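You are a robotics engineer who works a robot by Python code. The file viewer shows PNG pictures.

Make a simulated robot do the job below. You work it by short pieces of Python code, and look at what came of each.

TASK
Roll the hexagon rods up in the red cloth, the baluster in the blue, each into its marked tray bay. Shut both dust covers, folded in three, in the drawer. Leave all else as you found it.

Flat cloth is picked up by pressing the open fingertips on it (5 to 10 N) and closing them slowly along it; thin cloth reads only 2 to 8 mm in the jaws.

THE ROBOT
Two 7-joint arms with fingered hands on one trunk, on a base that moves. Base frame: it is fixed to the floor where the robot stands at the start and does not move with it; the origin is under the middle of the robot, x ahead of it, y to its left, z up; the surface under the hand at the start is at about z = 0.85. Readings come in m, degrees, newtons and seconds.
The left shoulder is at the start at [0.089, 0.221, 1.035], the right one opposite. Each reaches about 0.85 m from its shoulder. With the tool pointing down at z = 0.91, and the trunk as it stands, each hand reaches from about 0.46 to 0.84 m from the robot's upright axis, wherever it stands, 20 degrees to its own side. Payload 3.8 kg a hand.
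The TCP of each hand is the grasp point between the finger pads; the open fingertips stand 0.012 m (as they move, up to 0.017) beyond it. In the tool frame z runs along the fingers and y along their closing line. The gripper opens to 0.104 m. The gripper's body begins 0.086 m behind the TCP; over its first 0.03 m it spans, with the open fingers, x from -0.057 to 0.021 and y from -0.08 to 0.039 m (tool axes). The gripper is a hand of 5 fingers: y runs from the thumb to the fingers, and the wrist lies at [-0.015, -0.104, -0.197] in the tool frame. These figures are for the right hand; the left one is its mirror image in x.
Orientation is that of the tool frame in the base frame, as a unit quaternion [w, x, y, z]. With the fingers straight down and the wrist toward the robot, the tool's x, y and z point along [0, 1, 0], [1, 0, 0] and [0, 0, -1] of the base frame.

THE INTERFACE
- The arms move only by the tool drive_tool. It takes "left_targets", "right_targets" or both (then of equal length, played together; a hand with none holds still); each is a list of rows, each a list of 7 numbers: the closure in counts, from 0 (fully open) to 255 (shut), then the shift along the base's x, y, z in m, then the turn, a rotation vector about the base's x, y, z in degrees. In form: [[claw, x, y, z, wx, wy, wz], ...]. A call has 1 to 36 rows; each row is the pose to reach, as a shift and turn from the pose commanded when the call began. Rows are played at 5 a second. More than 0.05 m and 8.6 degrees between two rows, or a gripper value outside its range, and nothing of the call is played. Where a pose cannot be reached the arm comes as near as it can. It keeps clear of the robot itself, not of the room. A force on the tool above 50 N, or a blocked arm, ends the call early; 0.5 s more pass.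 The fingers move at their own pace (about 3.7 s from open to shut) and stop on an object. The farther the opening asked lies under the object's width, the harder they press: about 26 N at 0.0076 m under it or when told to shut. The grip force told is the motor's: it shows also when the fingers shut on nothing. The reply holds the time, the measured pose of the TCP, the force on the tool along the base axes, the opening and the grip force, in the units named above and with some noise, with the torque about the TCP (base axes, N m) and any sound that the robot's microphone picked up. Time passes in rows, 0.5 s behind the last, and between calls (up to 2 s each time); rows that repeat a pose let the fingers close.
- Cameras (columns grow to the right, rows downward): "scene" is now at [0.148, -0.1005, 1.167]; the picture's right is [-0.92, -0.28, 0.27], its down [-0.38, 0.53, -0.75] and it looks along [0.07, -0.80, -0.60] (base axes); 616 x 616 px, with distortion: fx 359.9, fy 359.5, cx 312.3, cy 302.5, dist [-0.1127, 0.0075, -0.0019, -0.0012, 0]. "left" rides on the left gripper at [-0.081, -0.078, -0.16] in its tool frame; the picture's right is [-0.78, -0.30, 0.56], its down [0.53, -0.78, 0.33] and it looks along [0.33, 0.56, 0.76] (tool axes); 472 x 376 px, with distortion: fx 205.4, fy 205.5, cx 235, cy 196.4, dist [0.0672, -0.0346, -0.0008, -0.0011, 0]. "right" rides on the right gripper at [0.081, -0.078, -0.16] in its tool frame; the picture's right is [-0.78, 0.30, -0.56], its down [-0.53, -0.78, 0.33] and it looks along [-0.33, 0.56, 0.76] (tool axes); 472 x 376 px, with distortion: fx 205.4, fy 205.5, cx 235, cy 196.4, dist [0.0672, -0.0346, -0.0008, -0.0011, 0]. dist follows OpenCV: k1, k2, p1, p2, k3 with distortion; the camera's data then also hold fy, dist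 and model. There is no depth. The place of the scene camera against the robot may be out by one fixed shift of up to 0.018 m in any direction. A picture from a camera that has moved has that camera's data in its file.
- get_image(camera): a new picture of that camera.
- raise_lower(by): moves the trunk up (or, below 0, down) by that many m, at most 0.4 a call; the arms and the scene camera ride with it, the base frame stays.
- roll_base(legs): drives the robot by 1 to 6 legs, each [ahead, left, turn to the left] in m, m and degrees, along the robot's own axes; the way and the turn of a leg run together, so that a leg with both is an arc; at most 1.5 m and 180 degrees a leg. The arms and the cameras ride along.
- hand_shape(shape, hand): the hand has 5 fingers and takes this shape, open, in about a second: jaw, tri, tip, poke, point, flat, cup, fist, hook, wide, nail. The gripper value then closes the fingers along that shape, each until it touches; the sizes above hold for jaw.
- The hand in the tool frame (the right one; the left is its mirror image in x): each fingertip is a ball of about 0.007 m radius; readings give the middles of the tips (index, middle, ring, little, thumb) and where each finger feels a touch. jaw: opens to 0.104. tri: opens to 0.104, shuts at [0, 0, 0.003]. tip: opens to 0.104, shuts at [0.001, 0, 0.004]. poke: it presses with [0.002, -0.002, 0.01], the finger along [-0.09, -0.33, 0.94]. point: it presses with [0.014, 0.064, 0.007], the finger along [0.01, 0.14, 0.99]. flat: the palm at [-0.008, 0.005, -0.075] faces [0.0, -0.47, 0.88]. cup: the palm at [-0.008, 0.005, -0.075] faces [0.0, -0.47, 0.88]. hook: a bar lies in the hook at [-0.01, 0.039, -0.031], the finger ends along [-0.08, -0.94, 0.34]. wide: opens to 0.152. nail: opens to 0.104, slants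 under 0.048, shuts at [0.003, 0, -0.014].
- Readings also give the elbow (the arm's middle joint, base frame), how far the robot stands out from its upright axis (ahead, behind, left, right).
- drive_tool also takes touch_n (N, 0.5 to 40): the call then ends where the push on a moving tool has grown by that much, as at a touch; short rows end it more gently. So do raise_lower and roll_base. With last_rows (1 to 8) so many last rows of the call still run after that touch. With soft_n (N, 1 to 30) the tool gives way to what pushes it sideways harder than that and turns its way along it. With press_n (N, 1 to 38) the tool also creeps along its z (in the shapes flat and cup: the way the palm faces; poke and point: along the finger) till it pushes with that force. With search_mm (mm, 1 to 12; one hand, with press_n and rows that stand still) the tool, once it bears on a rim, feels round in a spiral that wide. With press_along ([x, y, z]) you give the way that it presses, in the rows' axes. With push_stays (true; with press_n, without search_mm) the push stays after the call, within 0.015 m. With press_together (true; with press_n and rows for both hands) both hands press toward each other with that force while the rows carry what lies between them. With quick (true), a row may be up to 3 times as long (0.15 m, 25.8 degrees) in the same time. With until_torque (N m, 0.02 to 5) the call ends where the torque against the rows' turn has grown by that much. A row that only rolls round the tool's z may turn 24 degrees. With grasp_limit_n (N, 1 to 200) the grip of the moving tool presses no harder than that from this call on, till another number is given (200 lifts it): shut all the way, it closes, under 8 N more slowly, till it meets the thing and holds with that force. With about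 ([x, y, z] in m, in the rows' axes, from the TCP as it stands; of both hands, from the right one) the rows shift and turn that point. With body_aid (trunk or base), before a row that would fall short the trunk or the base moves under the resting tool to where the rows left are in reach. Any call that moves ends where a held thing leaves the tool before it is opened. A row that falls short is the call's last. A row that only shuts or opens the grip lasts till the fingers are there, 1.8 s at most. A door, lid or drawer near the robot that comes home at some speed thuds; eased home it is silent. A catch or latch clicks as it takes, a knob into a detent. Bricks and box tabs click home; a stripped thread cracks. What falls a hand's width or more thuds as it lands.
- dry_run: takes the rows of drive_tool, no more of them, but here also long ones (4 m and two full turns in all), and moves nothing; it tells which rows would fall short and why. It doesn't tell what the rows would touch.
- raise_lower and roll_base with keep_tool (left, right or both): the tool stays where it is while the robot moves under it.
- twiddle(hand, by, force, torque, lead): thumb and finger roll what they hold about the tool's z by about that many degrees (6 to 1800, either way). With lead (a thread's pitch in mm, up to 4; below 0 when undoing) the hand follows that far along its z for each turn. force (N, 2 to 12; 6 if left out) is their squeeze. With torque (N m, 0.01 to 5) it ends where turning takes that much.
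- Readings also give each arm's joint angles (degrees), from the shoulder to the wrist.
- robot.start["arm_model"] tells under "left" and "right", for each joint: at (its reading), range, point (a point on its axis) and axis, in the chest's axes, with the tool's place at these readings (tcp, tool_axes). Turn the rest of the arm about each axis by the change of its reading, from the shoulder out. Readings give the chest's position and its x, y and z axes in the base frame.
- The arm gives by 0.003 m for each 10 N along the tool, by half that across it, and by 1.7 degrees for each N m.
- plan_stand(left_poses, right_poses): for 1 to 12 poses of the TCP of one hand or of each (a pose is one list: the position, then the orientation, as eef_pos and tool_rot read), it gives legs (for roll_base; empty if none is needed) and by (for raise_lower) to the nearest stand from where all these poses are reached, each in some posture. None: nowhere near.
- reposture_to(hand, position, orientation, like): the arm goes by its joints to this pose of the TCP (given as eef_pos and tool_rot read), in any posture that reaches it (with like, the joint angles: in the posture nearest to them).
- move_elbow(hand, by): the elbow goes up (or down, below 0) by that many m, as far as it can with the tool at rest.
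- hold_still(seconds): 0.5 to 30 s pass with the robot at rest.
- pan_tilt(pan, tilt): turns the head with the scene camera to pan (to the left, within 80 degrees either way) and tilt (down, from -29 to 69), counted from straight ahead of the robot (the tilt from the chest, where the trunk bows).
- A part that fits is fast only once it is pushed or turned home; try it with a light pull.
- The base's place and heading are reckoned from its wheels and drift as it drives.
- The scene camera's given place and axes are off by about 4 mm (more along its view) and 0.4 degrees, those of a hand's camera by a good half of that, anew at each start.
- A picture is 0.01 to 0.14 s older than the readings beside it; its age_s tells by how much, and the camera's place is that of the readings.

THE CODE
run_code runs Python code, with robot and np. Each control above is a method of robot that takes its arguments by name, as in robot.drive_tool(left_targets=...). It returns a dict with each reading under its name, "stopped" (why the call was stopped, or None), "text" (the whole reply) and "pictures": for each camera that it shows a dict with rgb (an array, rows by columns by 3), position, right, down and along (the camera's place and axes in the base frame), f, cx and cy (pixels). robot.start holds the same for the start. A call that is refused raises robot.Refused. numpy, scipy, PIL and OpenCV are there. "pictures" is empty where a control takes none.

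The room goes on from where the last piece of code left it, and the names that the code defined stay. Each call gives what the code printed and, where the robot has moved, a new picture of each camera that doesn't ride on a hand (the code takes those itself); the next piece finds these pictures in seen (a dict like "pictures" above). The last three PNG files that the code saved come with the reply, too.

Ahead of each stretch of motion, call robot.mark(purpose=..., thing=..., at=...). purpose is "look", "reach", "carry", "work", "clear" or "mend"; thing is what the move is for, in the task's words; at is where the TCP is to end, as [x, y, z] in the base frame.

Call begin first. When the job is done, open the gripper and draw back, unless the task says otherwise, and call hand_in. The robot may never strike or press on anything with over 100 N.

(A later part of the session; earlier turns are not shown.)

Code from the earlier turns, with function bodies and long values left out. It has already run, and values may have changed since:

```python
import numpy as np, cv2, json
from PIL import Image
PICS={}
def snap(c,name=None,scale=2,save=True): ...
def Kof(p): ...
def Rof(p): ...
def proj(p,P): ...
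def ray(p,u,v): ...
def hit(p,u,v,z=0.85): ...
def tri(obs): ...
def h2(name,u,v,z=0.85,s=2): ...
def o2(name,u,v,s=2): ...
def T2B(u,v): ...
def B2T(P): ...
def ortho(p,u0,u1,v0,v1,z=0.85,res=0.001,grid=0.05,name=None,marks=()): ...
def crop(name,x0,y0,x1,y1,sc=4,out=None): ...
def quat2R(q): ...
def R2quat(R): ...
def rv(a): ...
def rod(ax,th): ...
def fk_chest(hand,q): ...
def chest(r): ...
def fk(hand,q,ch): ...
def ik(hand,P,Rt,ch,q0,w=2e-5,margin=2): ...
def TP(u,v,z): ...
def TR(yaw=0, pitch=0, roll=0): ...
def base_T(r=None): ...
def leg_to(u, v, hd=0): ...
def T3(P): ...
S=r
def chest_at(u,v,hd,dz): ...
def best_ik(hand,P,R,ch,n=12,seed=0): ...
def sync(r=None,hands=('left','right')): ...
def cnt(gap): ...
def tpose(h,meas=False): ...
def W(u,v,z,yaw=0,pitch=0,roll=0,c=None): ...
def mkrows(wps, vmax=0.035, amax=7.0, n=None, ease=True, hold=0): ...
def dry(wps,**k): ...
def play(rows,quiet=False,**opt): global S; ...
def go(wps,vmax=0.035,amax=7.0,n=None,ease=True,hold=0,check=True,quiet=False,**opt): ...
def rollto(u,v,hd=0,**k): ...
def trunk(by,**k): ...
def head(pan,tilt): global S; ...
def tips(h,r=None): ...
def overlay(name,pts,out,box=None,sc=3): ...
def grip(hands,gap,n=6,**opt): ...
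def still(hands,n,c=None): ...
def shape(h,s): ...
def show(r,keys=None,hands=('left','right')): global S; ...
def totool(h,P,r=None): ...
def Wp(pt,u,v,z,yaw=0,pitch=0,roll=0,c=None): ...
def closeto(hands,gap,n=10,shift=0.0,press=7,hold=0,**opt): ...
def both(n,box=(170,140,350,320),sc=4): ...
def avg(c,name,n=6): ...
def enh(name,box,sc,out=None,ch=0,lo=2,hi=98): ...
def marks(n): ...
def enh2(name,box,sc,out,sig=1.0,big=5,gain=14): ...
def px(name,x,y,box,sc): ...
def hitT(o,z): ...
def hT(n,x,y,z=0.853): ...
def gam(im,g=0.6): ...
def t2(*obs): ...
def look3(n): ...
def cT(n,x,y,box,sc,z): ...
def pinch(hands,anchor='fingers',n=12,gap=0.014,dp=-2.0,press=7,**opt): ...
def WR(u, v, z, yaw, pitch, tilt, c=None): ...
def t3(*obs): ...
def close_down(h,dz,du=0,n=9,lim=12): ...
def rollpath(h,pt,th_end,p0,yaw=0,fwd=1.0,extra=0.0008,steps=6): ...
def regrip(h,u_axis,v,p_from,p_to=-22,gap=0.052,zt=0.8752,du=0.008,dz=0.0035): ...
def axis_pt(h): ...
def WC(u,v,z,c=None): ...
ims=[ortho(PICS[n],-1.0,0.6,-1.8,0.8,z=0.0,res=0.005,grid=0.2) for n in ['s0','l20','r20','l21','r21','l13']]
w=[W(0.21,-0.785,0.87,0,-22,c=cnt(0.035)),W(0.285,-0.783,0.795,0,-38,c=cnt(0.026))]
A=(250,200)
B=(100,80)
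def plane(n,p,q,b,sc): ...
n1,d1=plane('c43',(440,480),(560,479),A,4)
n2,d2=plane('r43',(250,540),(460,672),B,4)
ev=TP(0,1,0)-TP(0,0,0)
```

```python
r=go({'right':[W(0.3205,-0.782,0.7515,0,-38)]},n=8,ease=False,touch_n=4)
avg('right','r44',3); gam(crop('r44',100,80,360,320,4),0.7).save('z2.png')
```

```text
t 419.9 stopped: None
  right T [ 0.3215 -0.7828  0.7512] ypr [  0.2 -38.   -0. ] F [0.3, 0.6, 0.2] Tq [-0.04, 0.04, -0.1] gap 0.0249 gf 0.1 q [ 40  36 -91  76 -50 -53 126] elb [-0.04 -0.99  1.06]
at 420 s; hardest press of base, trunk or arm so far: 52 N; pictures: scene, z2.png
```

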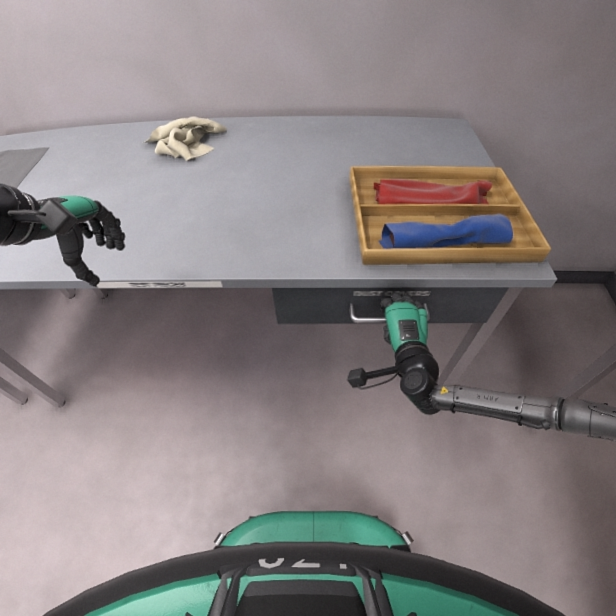

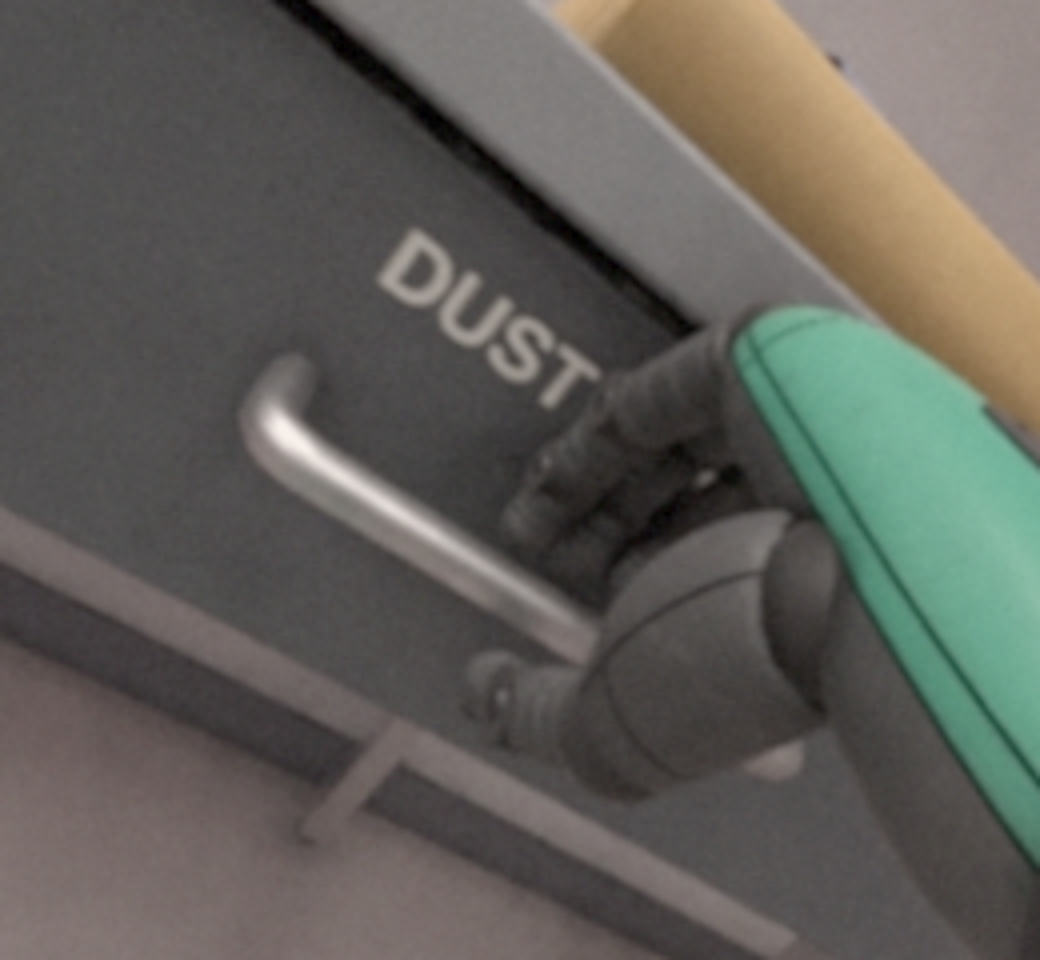

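```python
r=play(still('right',4,255),grasp_limit_n=200); print(r['right_fingertips'])
robot.mark(purpose='work',thing='drawer',at=TP(0.02,-0.782,0.7515).tolist())
r=go({'right':[W(0.26,-0.782,0.7515,0,-38)]},vmax=0.01,soft_n=6)
snap('scene','c45',save=False); gam(crop('c45',250,200,560,440,3),0.65).save('z1.png')
```

```text
t 421.9 stopped: None
  right T [ 0.3228 -0.7836  0.7498] ypr [  0.9 -37.8  -0.8] F [3.6, -0.5, -0.3] Tq [-0.34, 0.02, 0.08] gap 0.0008 gf 26.0 q [ 40  35 -91  76 -50 -53 126] elb [-0.04 -0.99  1.06]
  > right_mean force: [1.75, 0.31, 0.02]
  > right_touch: [[0.0082, 0.0035, -0.0024], [-0.0107, 0.0022, -0.0004], [-0.0273, 0.0024, -0.0012], [-0.0431, 0.0017, -0.0076], [0.0008, -0.0071, -0.002]]
[[0.0078, 0.005, 0.004], [-0.0111, 0.0058, 0.0031], [-0.0284, 0.0069, 0.0009], [-0.0434, 0.0046, -0.0109], [0.0017, -0.0101, 0.0023]]
t 423.9 stopped: None
  right T [ 0.2668 -0.7829  0.7497] ypr [  1.  -38.1  -0.8] F [13.0, -1.1, -0.6] Tq [-0.35, -0.02, 0.13] gap 0.0006 gf 25.8 q [ 35  41 -91  86 -53 -59 124] elb [-0.07 -1.01  1.06]
  > right_touch: [[0.0078, 0.0051, -0.001], [-0.0109, 0.0032, 0.0002], [-0.0278, 0.0038, -0.0009], [-0.0439, 0.0032, -0.0065], [0.0006, -0.0067, -0.0028]]
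at 424 s; hardest press of base, trunk or arm so far: 52 N; pictures: scene, z1.png
```

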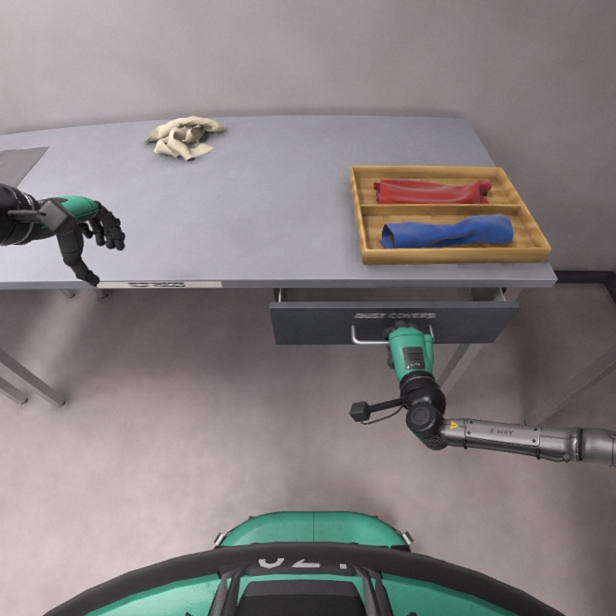

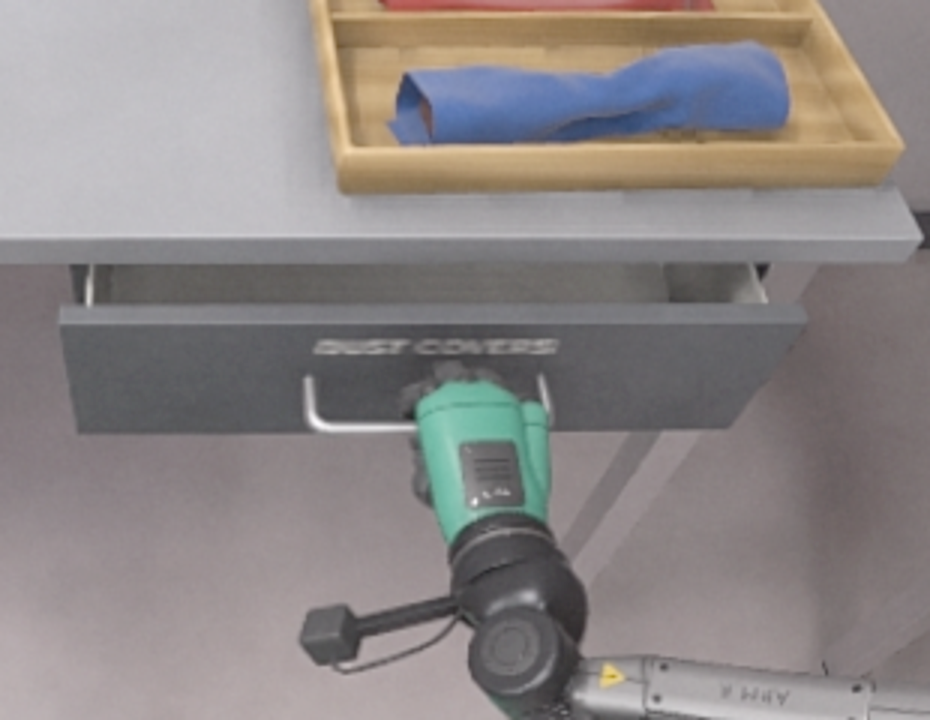

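```python
r=go({'right':[W(0.105,-0.783,0.7497,1,-38.1,-0.8)]},vmax=0.018,soft_n=6)
snap('scene','c46',scale=2)
```

```text
t 426.8 stopped: None
  right T [ 0.1061 -0.7815  0.7489] ypr [  1.9 -37.8  -1.4] F [14.7, 1.6, -3.0] Tq [-0.28, 0.1, 0.08] gap 0.0003 gf 26.2 q [ 20  49 -95 103 -65 -75 123] elb [-0.14 -1.04  1.06]
  > right_touch: [[0.0093, 0.0047, -0.0012], [-0.0112, 0.0027, -0.0009], [-0.028, 0.0049, -0.0009], [-0.0427, 0.0031, -0.0072], [0.0016, -0.0063, -0.0024]]
at 427 s; hardest press of base, trunk or arm so far: 52 N; pictures: scene, c46.png
```

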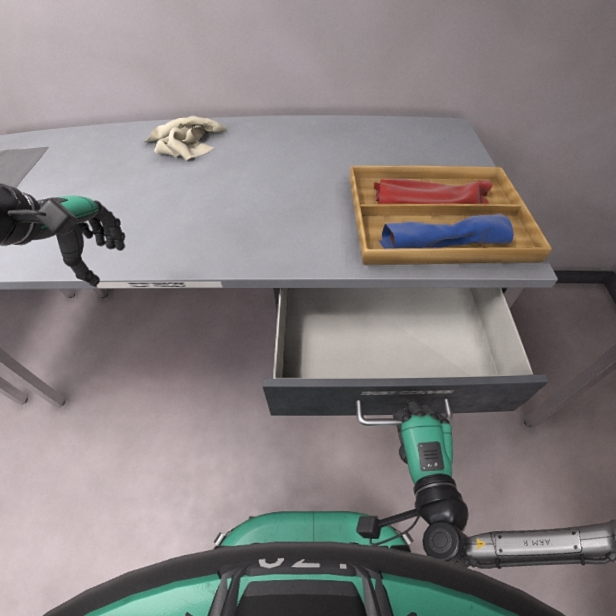

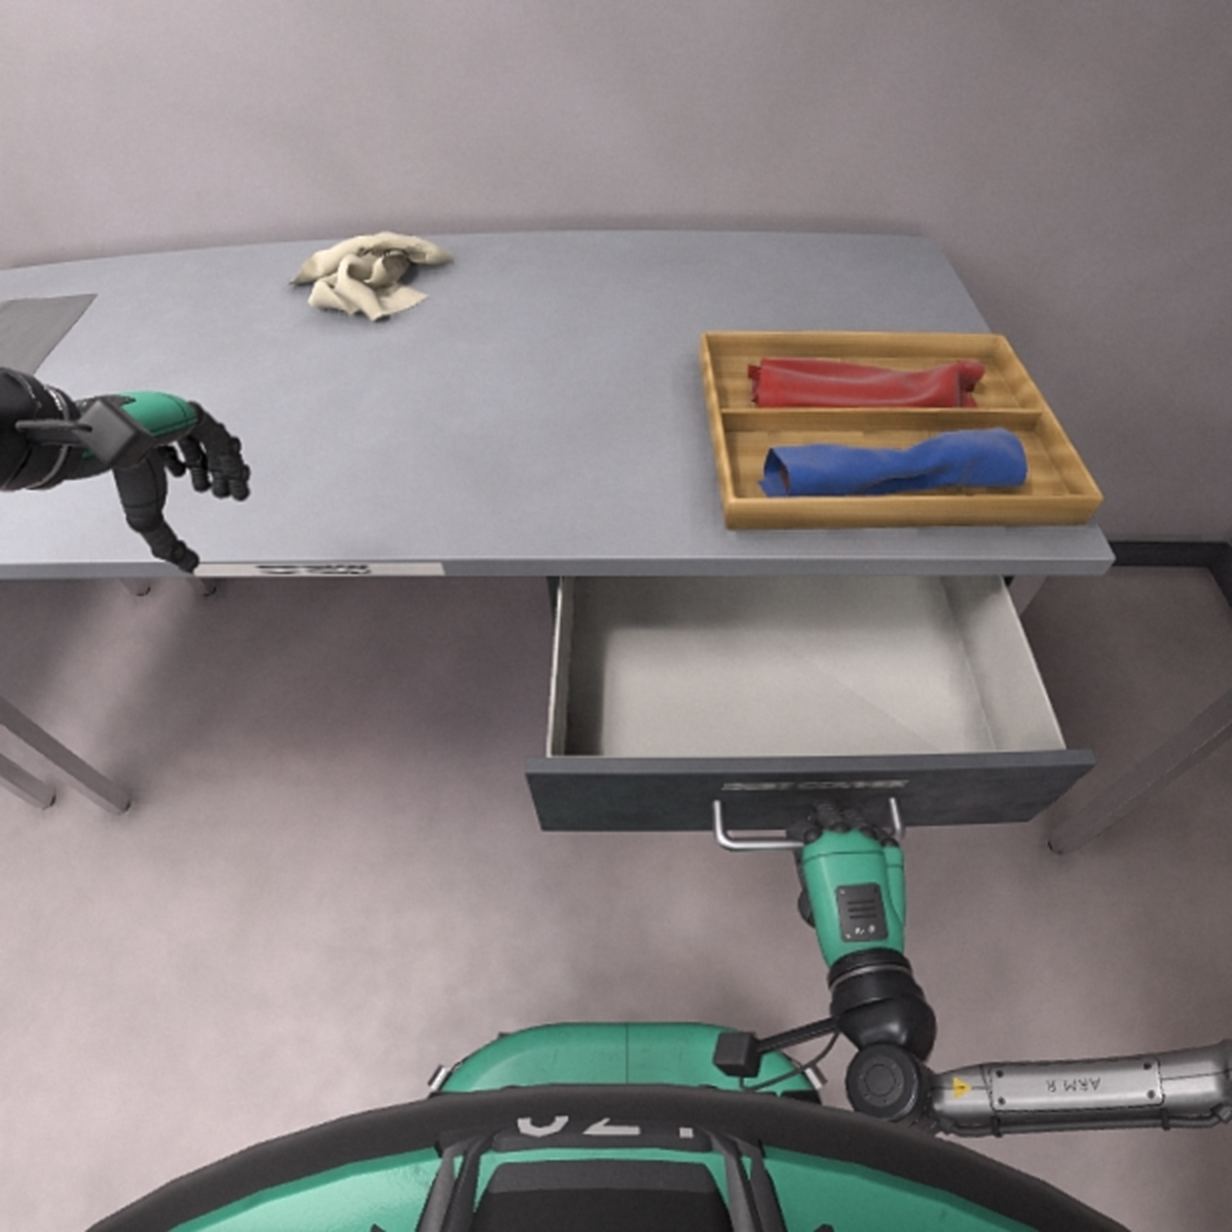

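```python
try:
    r=go({'right':[W(0.025,-0.781,0.749,1.9,-37.8,-1.4)]},n=8,ease=False,soft_n=6,touch_n=12)
except Exception as e: print(e)
avg('scene','c47',3); Image.fromarray(PICS['c47']['rgb']).resize((1232,1232),Image.LANCZOS).save('c47.png')
```

```text
t 431.6 stopped: None
  right T [ 0.0238 -0.7812  0.7481] ypr [  2.3 -38.1  -1.9] F [12.8, -0.8, -5.6] Tq [-0.2, -0.01, 0.15] gap 0.0003 gf 26.2 q [ -36   36  -39  106 -103  -50  122] elb [-0.34 -1.    1.05]
  > right_touch: [[0.009, 0.0048, -0.0009], [-0.0107, 0.0026, 0.0002], [-0.0276, 0.0033, -0.0011], [-0.0441, 0.0024, -0.0068], [0.0013, -0.0066, -0.0021]]
at 432 s; hardest press of base, trunk or arm so far: 52 N; pictures: scene, c47.png
```

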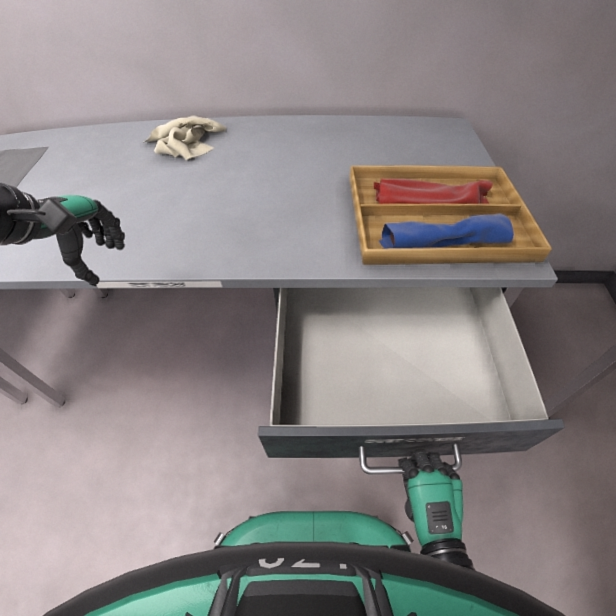

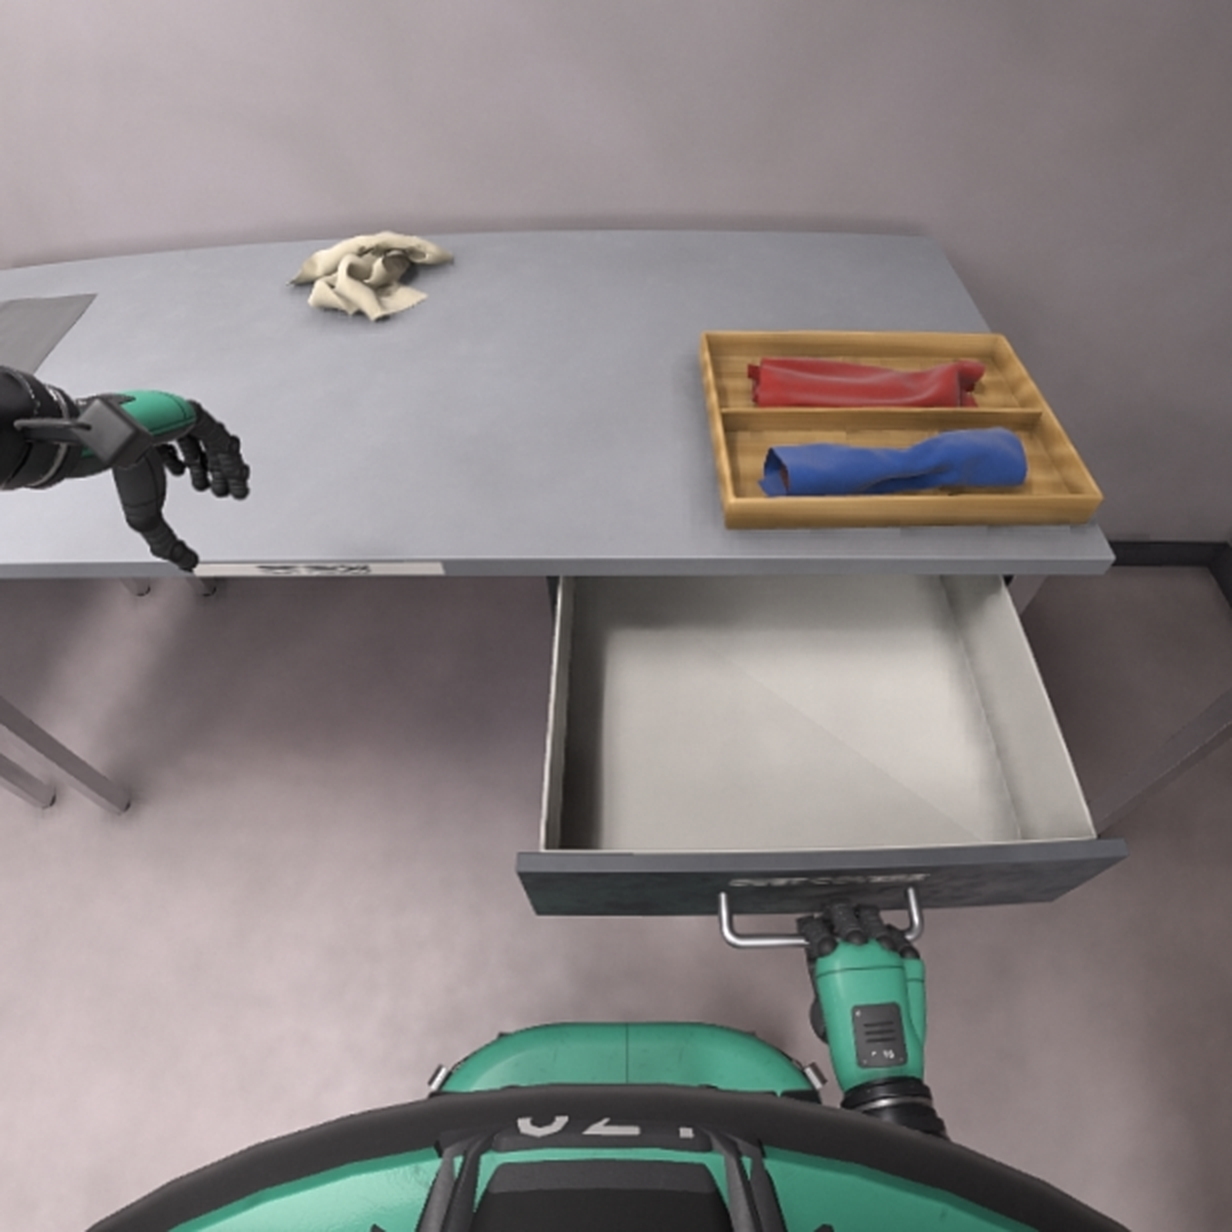

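```python
robot.mark(purpose='clear',thing='drawer',at=TP(0.2,-0.75,1.0).tolist())
r=play({'right':np.array([[cnt(0.028),0,0,0,0,0,0]]*2,float)},quiet=True)
sync(hands=['right'])
r=go({'right':[W(0.008,-0.781,0.772,2,-36,-1),W(0.005,-0.785,0.82,2,-25,c=cnt(0.03)),W(0.06,-0.78,0.90,1,-10,c=cnt(0.045)),W(0.22,-0.75,0.98,0,-1,c=cnt(0.055))]},vmax=0.03)
print('walls',[hT('c47',x,y,0.805) for x,y in [(545,848),(1095,837),(560,580),(1003,578)]])
for z in (0.69,0.70,0.71): print(z,[hT('c47',x,y,z) for x,y in [(1020,835),(965,640),(560,845),(570,640)]])
print('front top',[hT('c47',x,y,0.82) for x,y in [(519,853),(1123,840),(516,871),(1127,857)]])
Image.fromarray(PICS['s2']['rgb']).resize((1232,1232),Image.LANCZOS).save('z1.png')
```

```text
Traceback (most recent call last):
  File "code153", line 4, in <module>
    r=go({'right':[W(0.008,-0.781,0.772,2,-36,-1),W(0.005,-0.785,0.82,2,-25,c=cnt(0.03)),W(0.06,-0.78,0.90,1,-10,c=cnt(0.045)),W(0.22,-0.75,0.98,0,-1,c=cnt(0.055))]},vmax=0.03)
  File "code11", line 62, in go
    if not d['text'].startswith('every row is in reach'): raise RuntimeError(d['text'])
                                                          ^^^^^^^^^^^^^^^^^^^^^^^^^^^^^
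RuntimeError: right hand would fall short: row 1, 2, 6, 7, 8, 9, 10, 11, 12, 13, 14, 15 (row 1: the arm would meet the robot's body; short by 0.012 m and 0.0 degrees; another posture of the arm reaches the last pose; with body_aid the robot looks for a place from which the rows are in reach)
right fingertips at the last pose, as now bent (base frame): [[0.063, -0.778, 0.98], [0.059, -0.795, 0.981], [0.056, -0.81, 0.984], [0.053, -0.825, 0.996], [0.02, -0.774, 0.981]]
at 434 s; hardest press of base, trunk or arm so far: 52 N; pictures: scene
```

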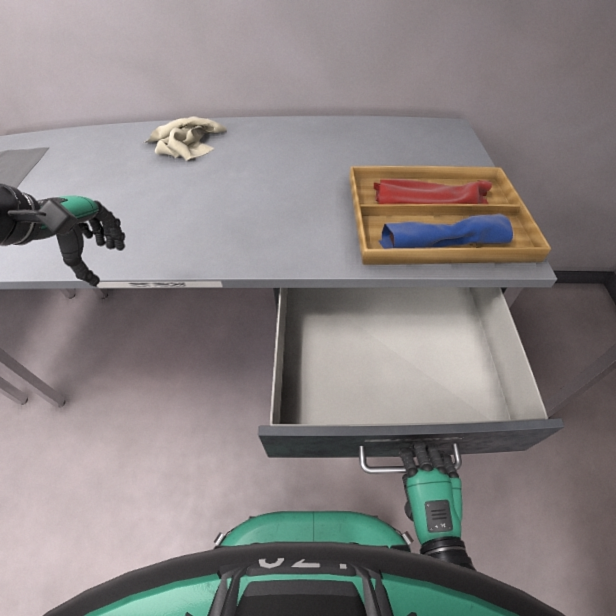

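```python
def dr(wps,**k):
    rows=mkrows(wps,**k); t=robot.dry_run(**{h+'_targets':v.tolist() for h,v in rows.items()})['text']; return t.split('\n')[0][:260]
print(tpose('right'))
c1=[W(0.016,-0.792,0.775,5,-33,-1),W(0.025,-0.81,0.83,8,-20,c=cnt(0.03)),W(0.10,-0.81,0.89,4,-8,c=cnt(0.045)),W(0.24,-0.76,0.97,0,-1,c=cnt(0.055))]
print(dr({'right':c1},vmax=0.03))
c2=[W(0.016,-0.795,0.775,8,-33,-1),W(0.025,-0.82,0.83,20,-20,c=cnt(0.03)),W(0.12,-0.82,0.88,12,-8,c=cnt(0.045)),W(0.24,-0.76,0.97,0,-1,c=cnt(0.055))]
print(dr({'right':c2},vmax=0.03))
print(dr({'right':c2[:1]},vmax=0.03)); print(dr({'right':c2[:2]},vmax=0.03))
print('walls',[hT('c47',x,y,0.805) for x,y in [(545,848),(1095,837),(560,580),(1003,578)]])
for z in (0.69,0.70,0.71): print(z,[hT('c47',x,y,z) for x,y in [(1020,835),(965,640),(560,845),(570,640)]])
print('front top',[hT('c47',x,y,0.82) for x,y in [(519,853),(1123,840),(516,871),(1127,857)]])
Image.fromarray(PICS['s2']['rgb']).resize((1232,1232),Image.LANCZOS).save('z1.png')
```

```text
(array([ 0.025 , -0.7811,  0.7473]), array([  3.0309, -38.0987,  -2.5592]))
right hand would fall short: row 1, 2, 7, 8, 9, 10 (row 1: the arm would meet the robot's body; short by 0.01 m and 1.0 degrees; another posture of the arm reaches the last pose; with body_aid the robot looks for a place from which the rows are in reach)
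right hand would fall short: row 1, 2 (row 1: the arm would meet the robot's body; short by 0.01 m and 1.0 degrees; another posture of the arm reaches the last pose; with body_aid the robot looks for a place from which the rows are in reach)
every row is in reach
right hand would fall short: row 1 (row 1: the arm would meet the robot's body; short by 0.01 m and 2.0 degrees; another posture of the arm reaches the last pose; with body_aid the robot looks for a place from which the rows are in reach)
walls [array([ 0.0789, -0.5576,  0.805 ]), array([ 0.0749, -1.0176,  0.805 ]), array([ 0.3564, -0.5559,  0.805 ]), array([ 0.3583, -1.0232,  0.805 ])]
0.69 [array([ 0.1198, -1.017 ,  0.69  ]), array([ 0.3584, -1.025 ,  0.69  ]), array([ 0.1208, -0.5591,  0.69  ]), array([ 0.3617, -0.559 ,  0.69  ])]
0.7 [array([ 0.1164, -1.0112,  0.7   ]), array([ 0.3515, -1.0191,  0.7   ]), array([ 0.1174, -0.56  ,  0.7   ]), array([ 0.3547, -0.5599,  0.7   ])]
0.71 [array([ 0.113 , -1.0054,  0.71  ]), array([ 0.3446, -1.0131,  0.71  ]), array([ 0.1139, -0.5609,  0.71  ]), array([ 0.3478, -0.5608,  0.71  ])]
front top [array([ 0.0697, -0.5393,  0.82  ]), array([ 0.0657, -1.0317,  0.82  ]), array([ 0.0556, -0.5381,  0.82  ]), array([ 0.0512, -1.0298,  0.82  ])]
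at 434 s; hardest press of base, trunk or arm so far: 52 N; pictures: scene, z1.png
```

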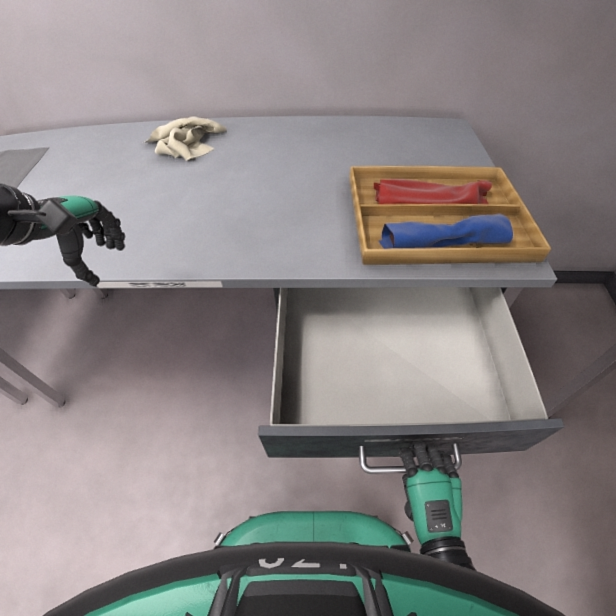

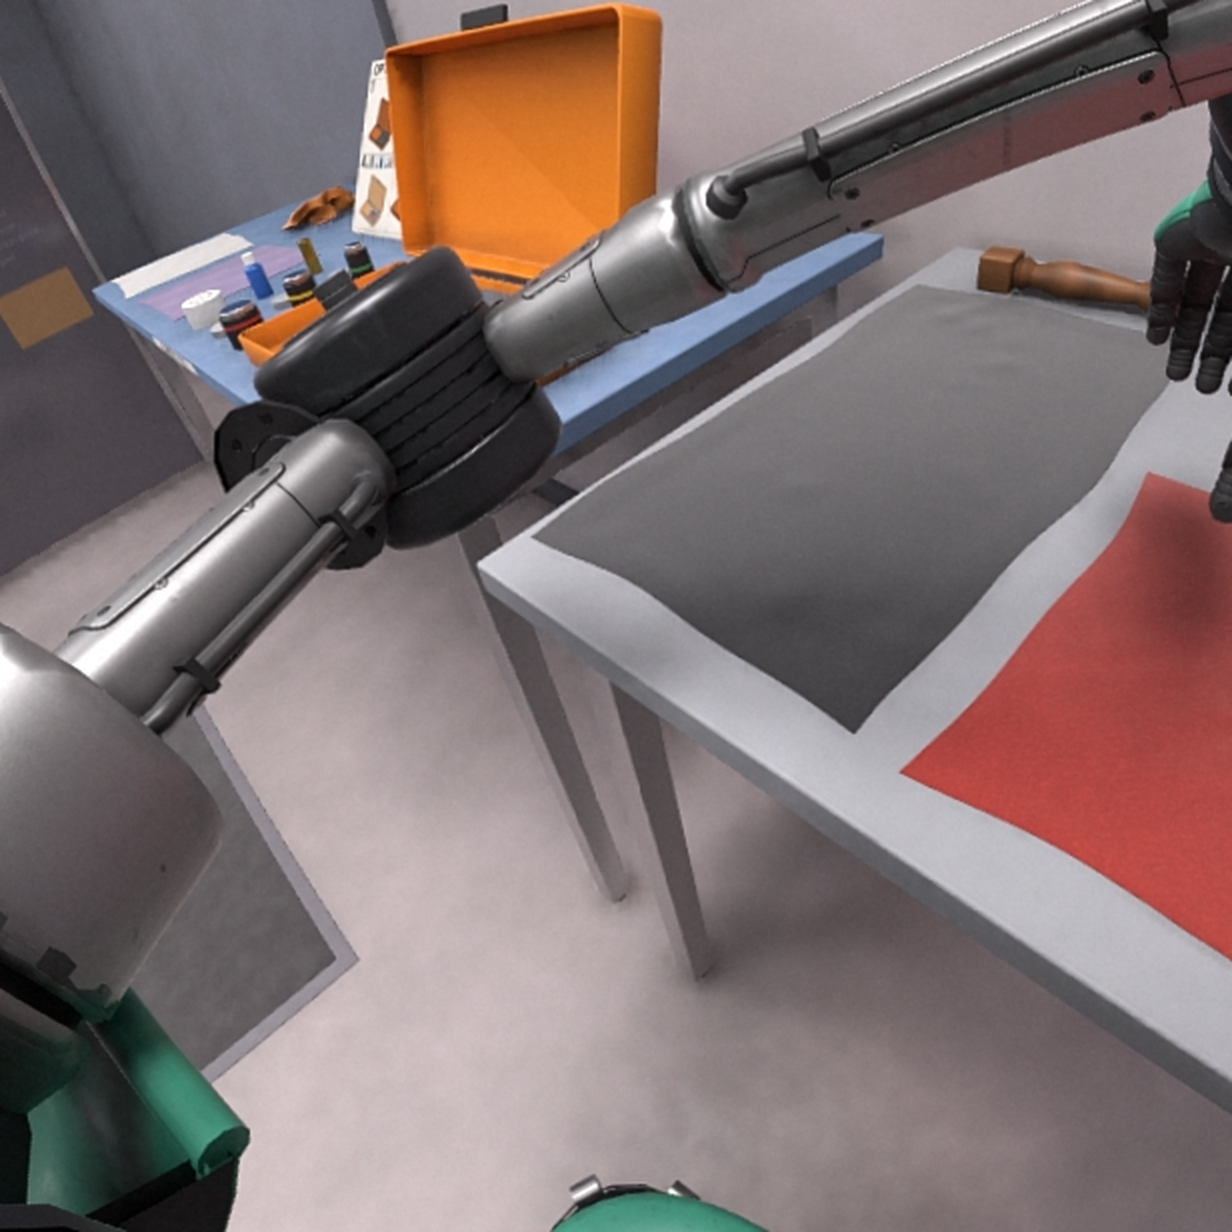

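```python
rows=mkrows({'right':[W(0.017,-0.793,0.773,9,-34,-1)]},n=1)['right']
full=mkrows({'right':[W(0.017,-0.793,0.773,9,-34,-1),W(0.025,-0.82,0.83,20,-20,c=cnt(0.03)),W(0.12,-0.82,0.885,12,-8,c=cnt(0.045)),W(0.24,-0.76,0.98,0,-1,c=cnt(0.055))]},vmax=0.03,ease=False)['right']
full[0]=rows[0]
t=robot.dry_run(right_targets=full.tolist())['text']; print(t.split('\n')[0])
if t.startswith('every'): r=play({'right':full})
print('side table corner',t3(('s2',882,236,(0,0),2),('c0',198,354,(0,0),2),('c11',22,352,(0,0),2)))
```

```text
every row is in reach
t 437.6 stopped: None
  right T [ 0.2326 -0.7608  0.9834] ypr [-1.  -0.7  0.3] F [0.5, 0.4, -0.3] Tq [-0.07, 0.04, -0.04] gap 0.0538 gf 0.1 q [ 28  37 -35 125  21 -92  47] elb [-0.07 -1.01  1.05]
side table corner (array([1.0366, 0.5975, 0.8468]), array([0.0097, 0.0055, 0.0082]))
at 438 s; hardest press of base, trunk or arm so far: 52 N; pictures: scene
```

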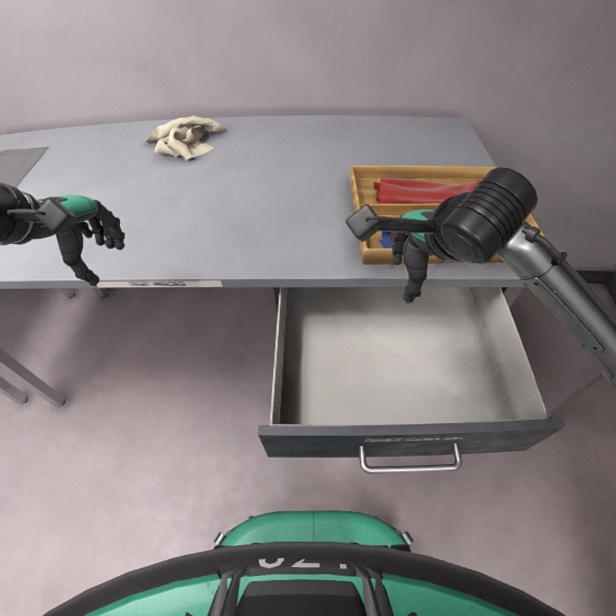

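```python
robot.mark(purpose='reach',thing='grey dust cover',at=TP(0.73,0.34,0.865).tolist())
r=rollto(0.10,0.23,0)
p=avg('scene','c48',4); Image.fromarray(p['rgb']).resize((1232,1232),Image.LANCZOS).save('c48.png'); ortho(p,0.33,1.0,0.1,0.6,z=0.854,res=0.0007,name='o1')
```

```text
t 442.8 stopped: None
  left T [0.5724 0.5196 0.9994] ypr [-10.2  -2.4  -0.1] F [-0.9, -0.1, 0.1] Tq [0.02, -0.12, 0.03] gap 0.054 gf 0.0 q [ 13  64 -11 119  52 -66  23] elb [0.18 0.7  1.13]
  right T [0.5523 0.0822 0.9834] ypr [-1.  -0.7  0.3] F [0.5, 0.7, -0.3] Tq [-0.09, 0.04, -0.06] gap 0.0538 gf 0.0 q [ 28  37 -35 125  21 -92  47] elb [ 0.25 -0.16  1.05]
base [ 0.0957  0.2256 -0.3   ]
at 443 s; hardest press of base, trunk or arm so far: 52 N; pictures: scene, c48.png, o1.png
```

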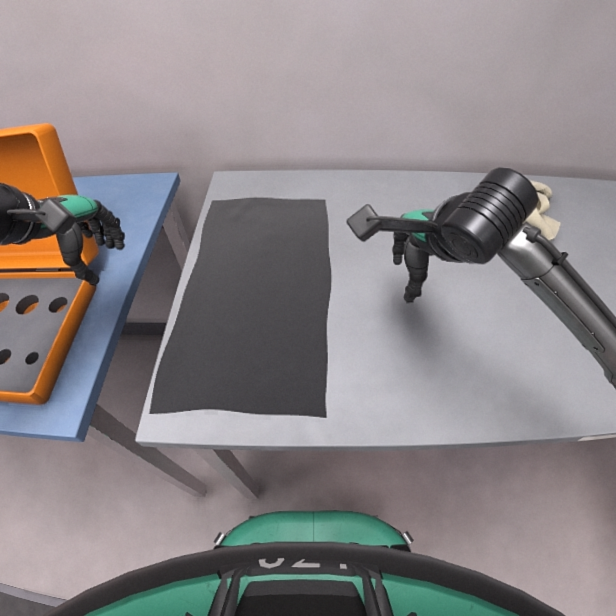

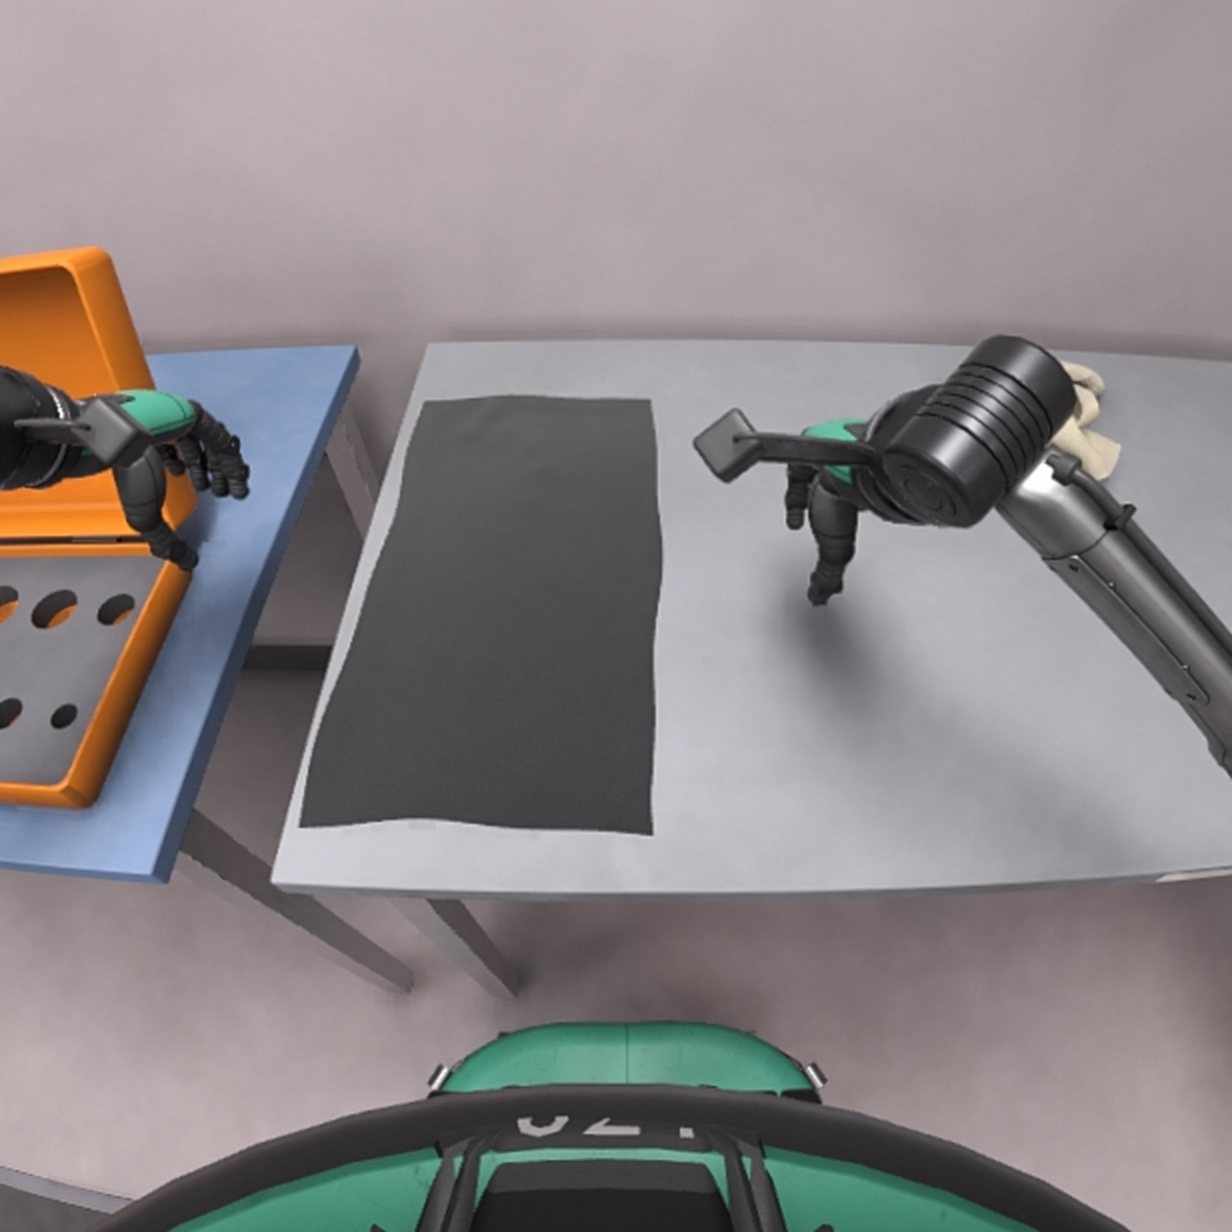

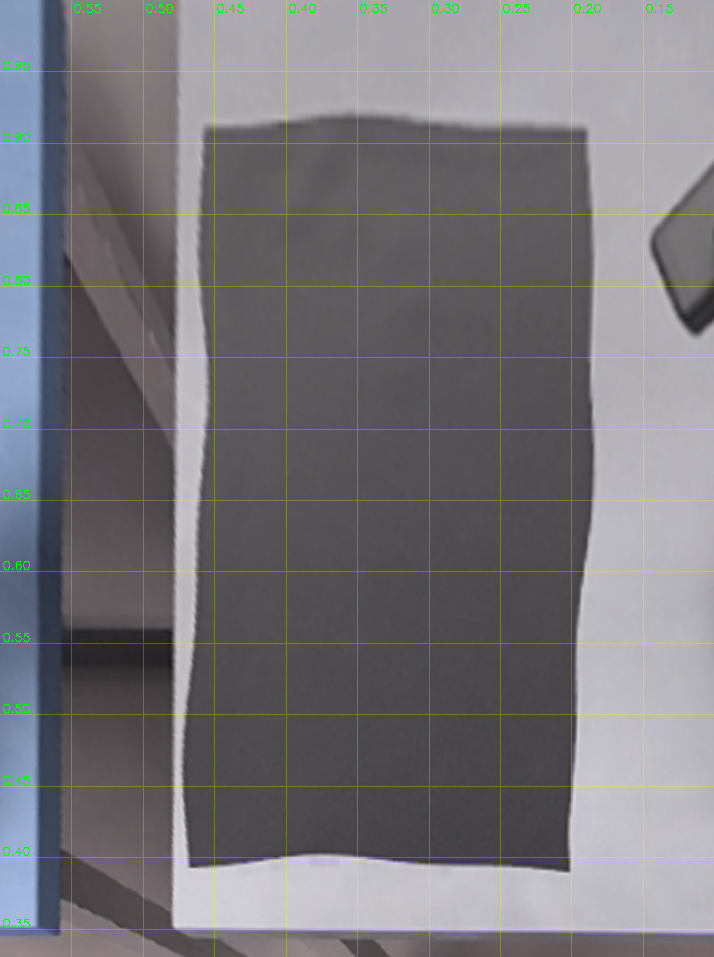

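```python
wl=[W(0.68,0.45,0.95,-7,-1),W(0.740,0.422,0.893,-6,-1,c=cnt(0.055))]
wr=[W(0.68,0.175,0.945,3,-1),W(0.747,0.208,0.893,4,-1,c=cnt(0.055))]
r=go({'left':wl,'right':wr},vmax=0.03)
marks('49'); p=avg('scene','c49',3); overlay('c49',np.vstack([tips('left'),tips('right')]),'z1',(150,170,400,300),5)
```

```text
t 445.5 stopped: None
  left T [0.7396 0.4217 0.8931] ypr [-6.3 -1.1  0.2] F [-0.5, 0.0, 0.3] Tq [0.02, -0.05, 0.01] gap 0.054 gf 0.0 q [ 45  26 -37  71  30 -60  18] elb [0.32 0.55 1.07]
  right T [0.7459 0.2074 0.8924] ypr [ 4.2 -0.7 -0.1] F [0.8, 0.3, -0.4] Tq [-0.06, 0.07, -0.03] gap 0.0538 gf 0.1 q [ 54   2 -47  55  15 -62  35] elb [0.36 0.01 1.09]
at 445 s; hardest press of base, trunk or arm so far: 52 N; pictures: scene, m49.png, z1.png
```

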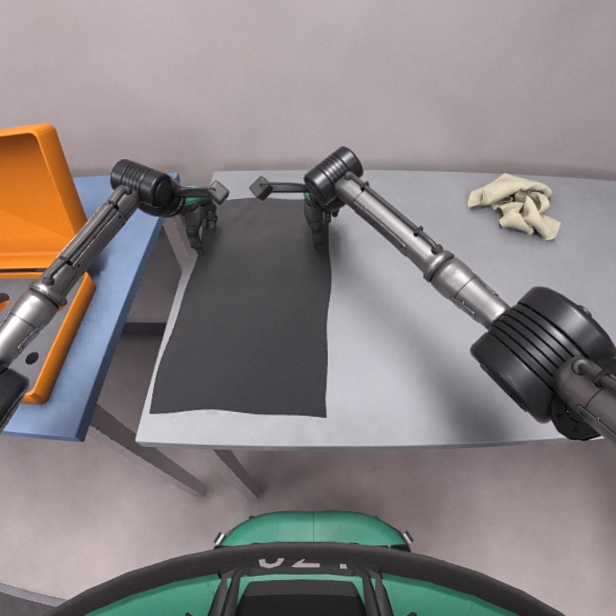

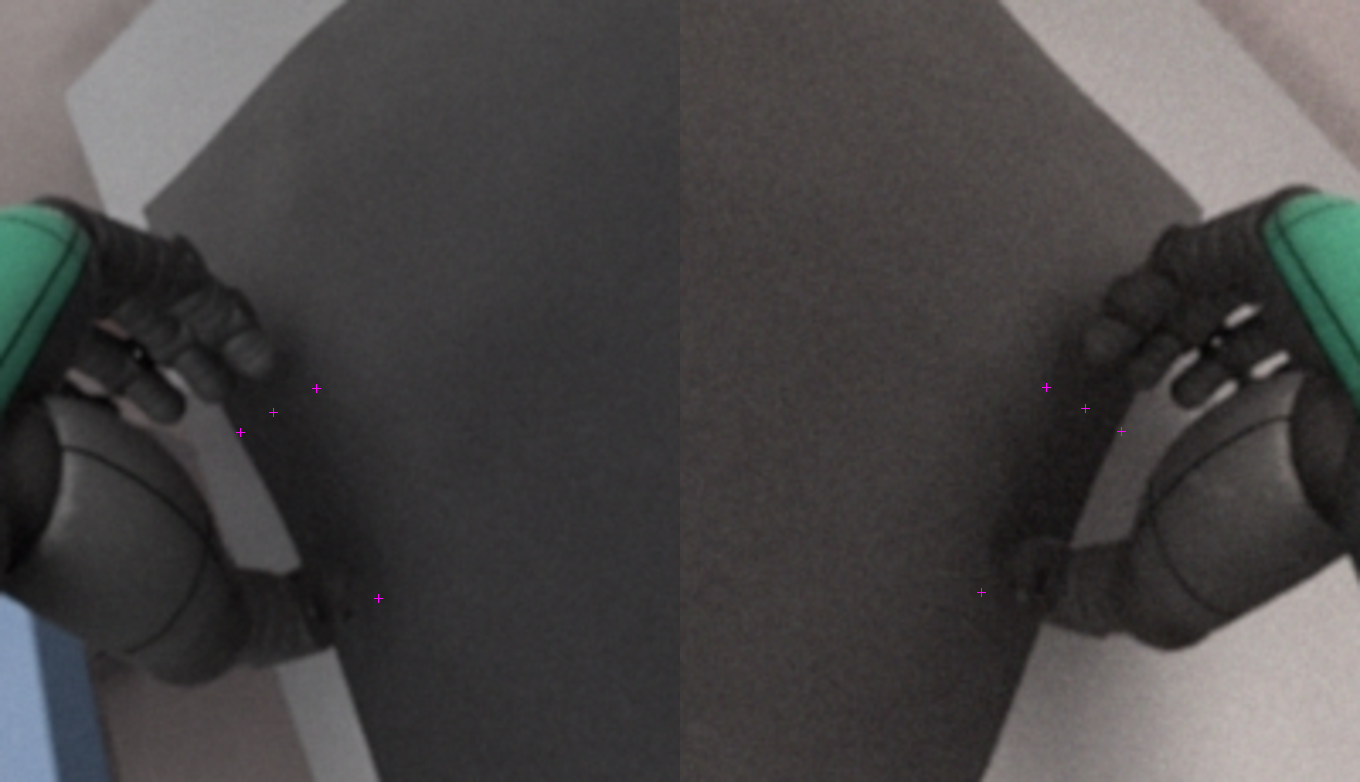

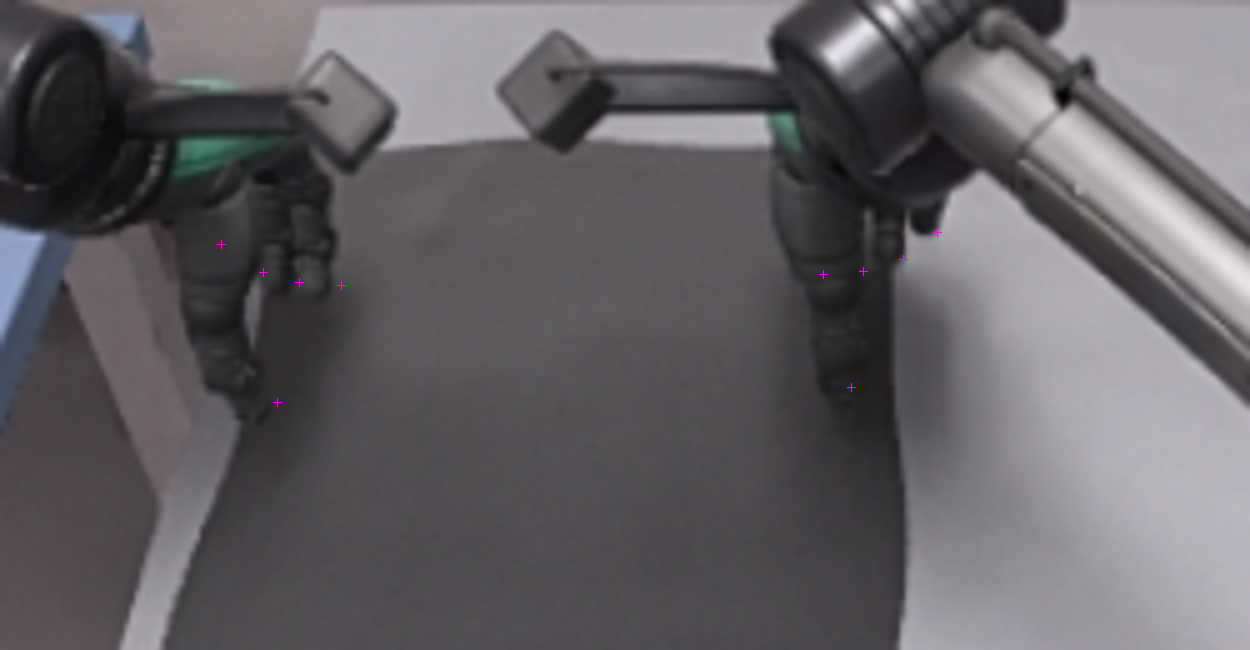

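```python
cl=cT('l49',143,210,(160,100),3.4,0.854); cr=cT('r49',1203-680,208,(112,100),3.4,0.854); print(cl,cr)
ul=float(np.clip(cl[0]-0.167,0.733,0.747)); ur=float(np.clip(cr[0]-0.167,0.740,0.752)); print(ul,ur)
r=go({'left':[W(ul,0.422,0.868,-6,-1)],'right':[W(ur,0.208,0.868,4,-1)]},vmax=0.01,quiet=True)
r=play(still(['left','right'],4),press_n=6.5)
r=pinch(['left','right'],'thumb',n=12,press=6.5)
avg('left','l50',3); avg('right','r50',3)
Image.fromarray(np.hstack([gam(crop('l50',170,150,340,310,4.5),0.55),gam(crop('r50',132,150,302,310,4.5),0.55)])).save('z2.png')
```

```text
[0.9082 0.4445 0.854 ] [0.906  0.1858 0.854 ]
0.7411609354795996 0.74
t 448.4 stopped: None
  left T [0.7408 0.4207 0.8655] ypr [-6.2 -1.2  0.3] F [-0.4, -0.3, 6.1] Tq [0.11, 0.06, 0.04] gap 0.0538 gf 0.2 q [ 44  24 -37  67  29 -56  18] elb [0.32 0.54 1.07]
  right T [0.7395 0.2088 0.8644] ypr [ 4.2 -0.8  0.1] F [0.9, 0.3, 6.3] Tq [0.01, 0.29, -0.02] gap 0.0538 gf 0.1 q [ 52   1 -47  52  13 -58  36] elb [0.35 0.01 1.08]
  > left_mean force: [-0.51, -0.23, 2.94]
  > right_mean force: [0.89, 0.0, 2.08]
t 451.3 stopped: None
  left T [0.7225 0.423  0.8629] ypr [-6.  -3.4 -0.2] F [0.1, -1.1, 5.5] Tq [-0.03, -0.16, 0.03] gap 0.0148 gf 5.6 q [ 39  27 -36  74  27 -55  21] elb [0.3  0.56 1.06]
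  right T [0.7207 0.2075 0.8627] ypr [ 4.1 -3.3  0.3] F [2.2, 0.3, 7.8] Tq [-0.03, -0.06, -0.05] gap 0.0134 gf 6.9 q [ 46   5 -48  63  10 -60  40] elb [ 0.34 -0.    1.06]
at 452 s; hardest press of base, trunk or arm so far: 52 N; pictures: scene, z2.png
```

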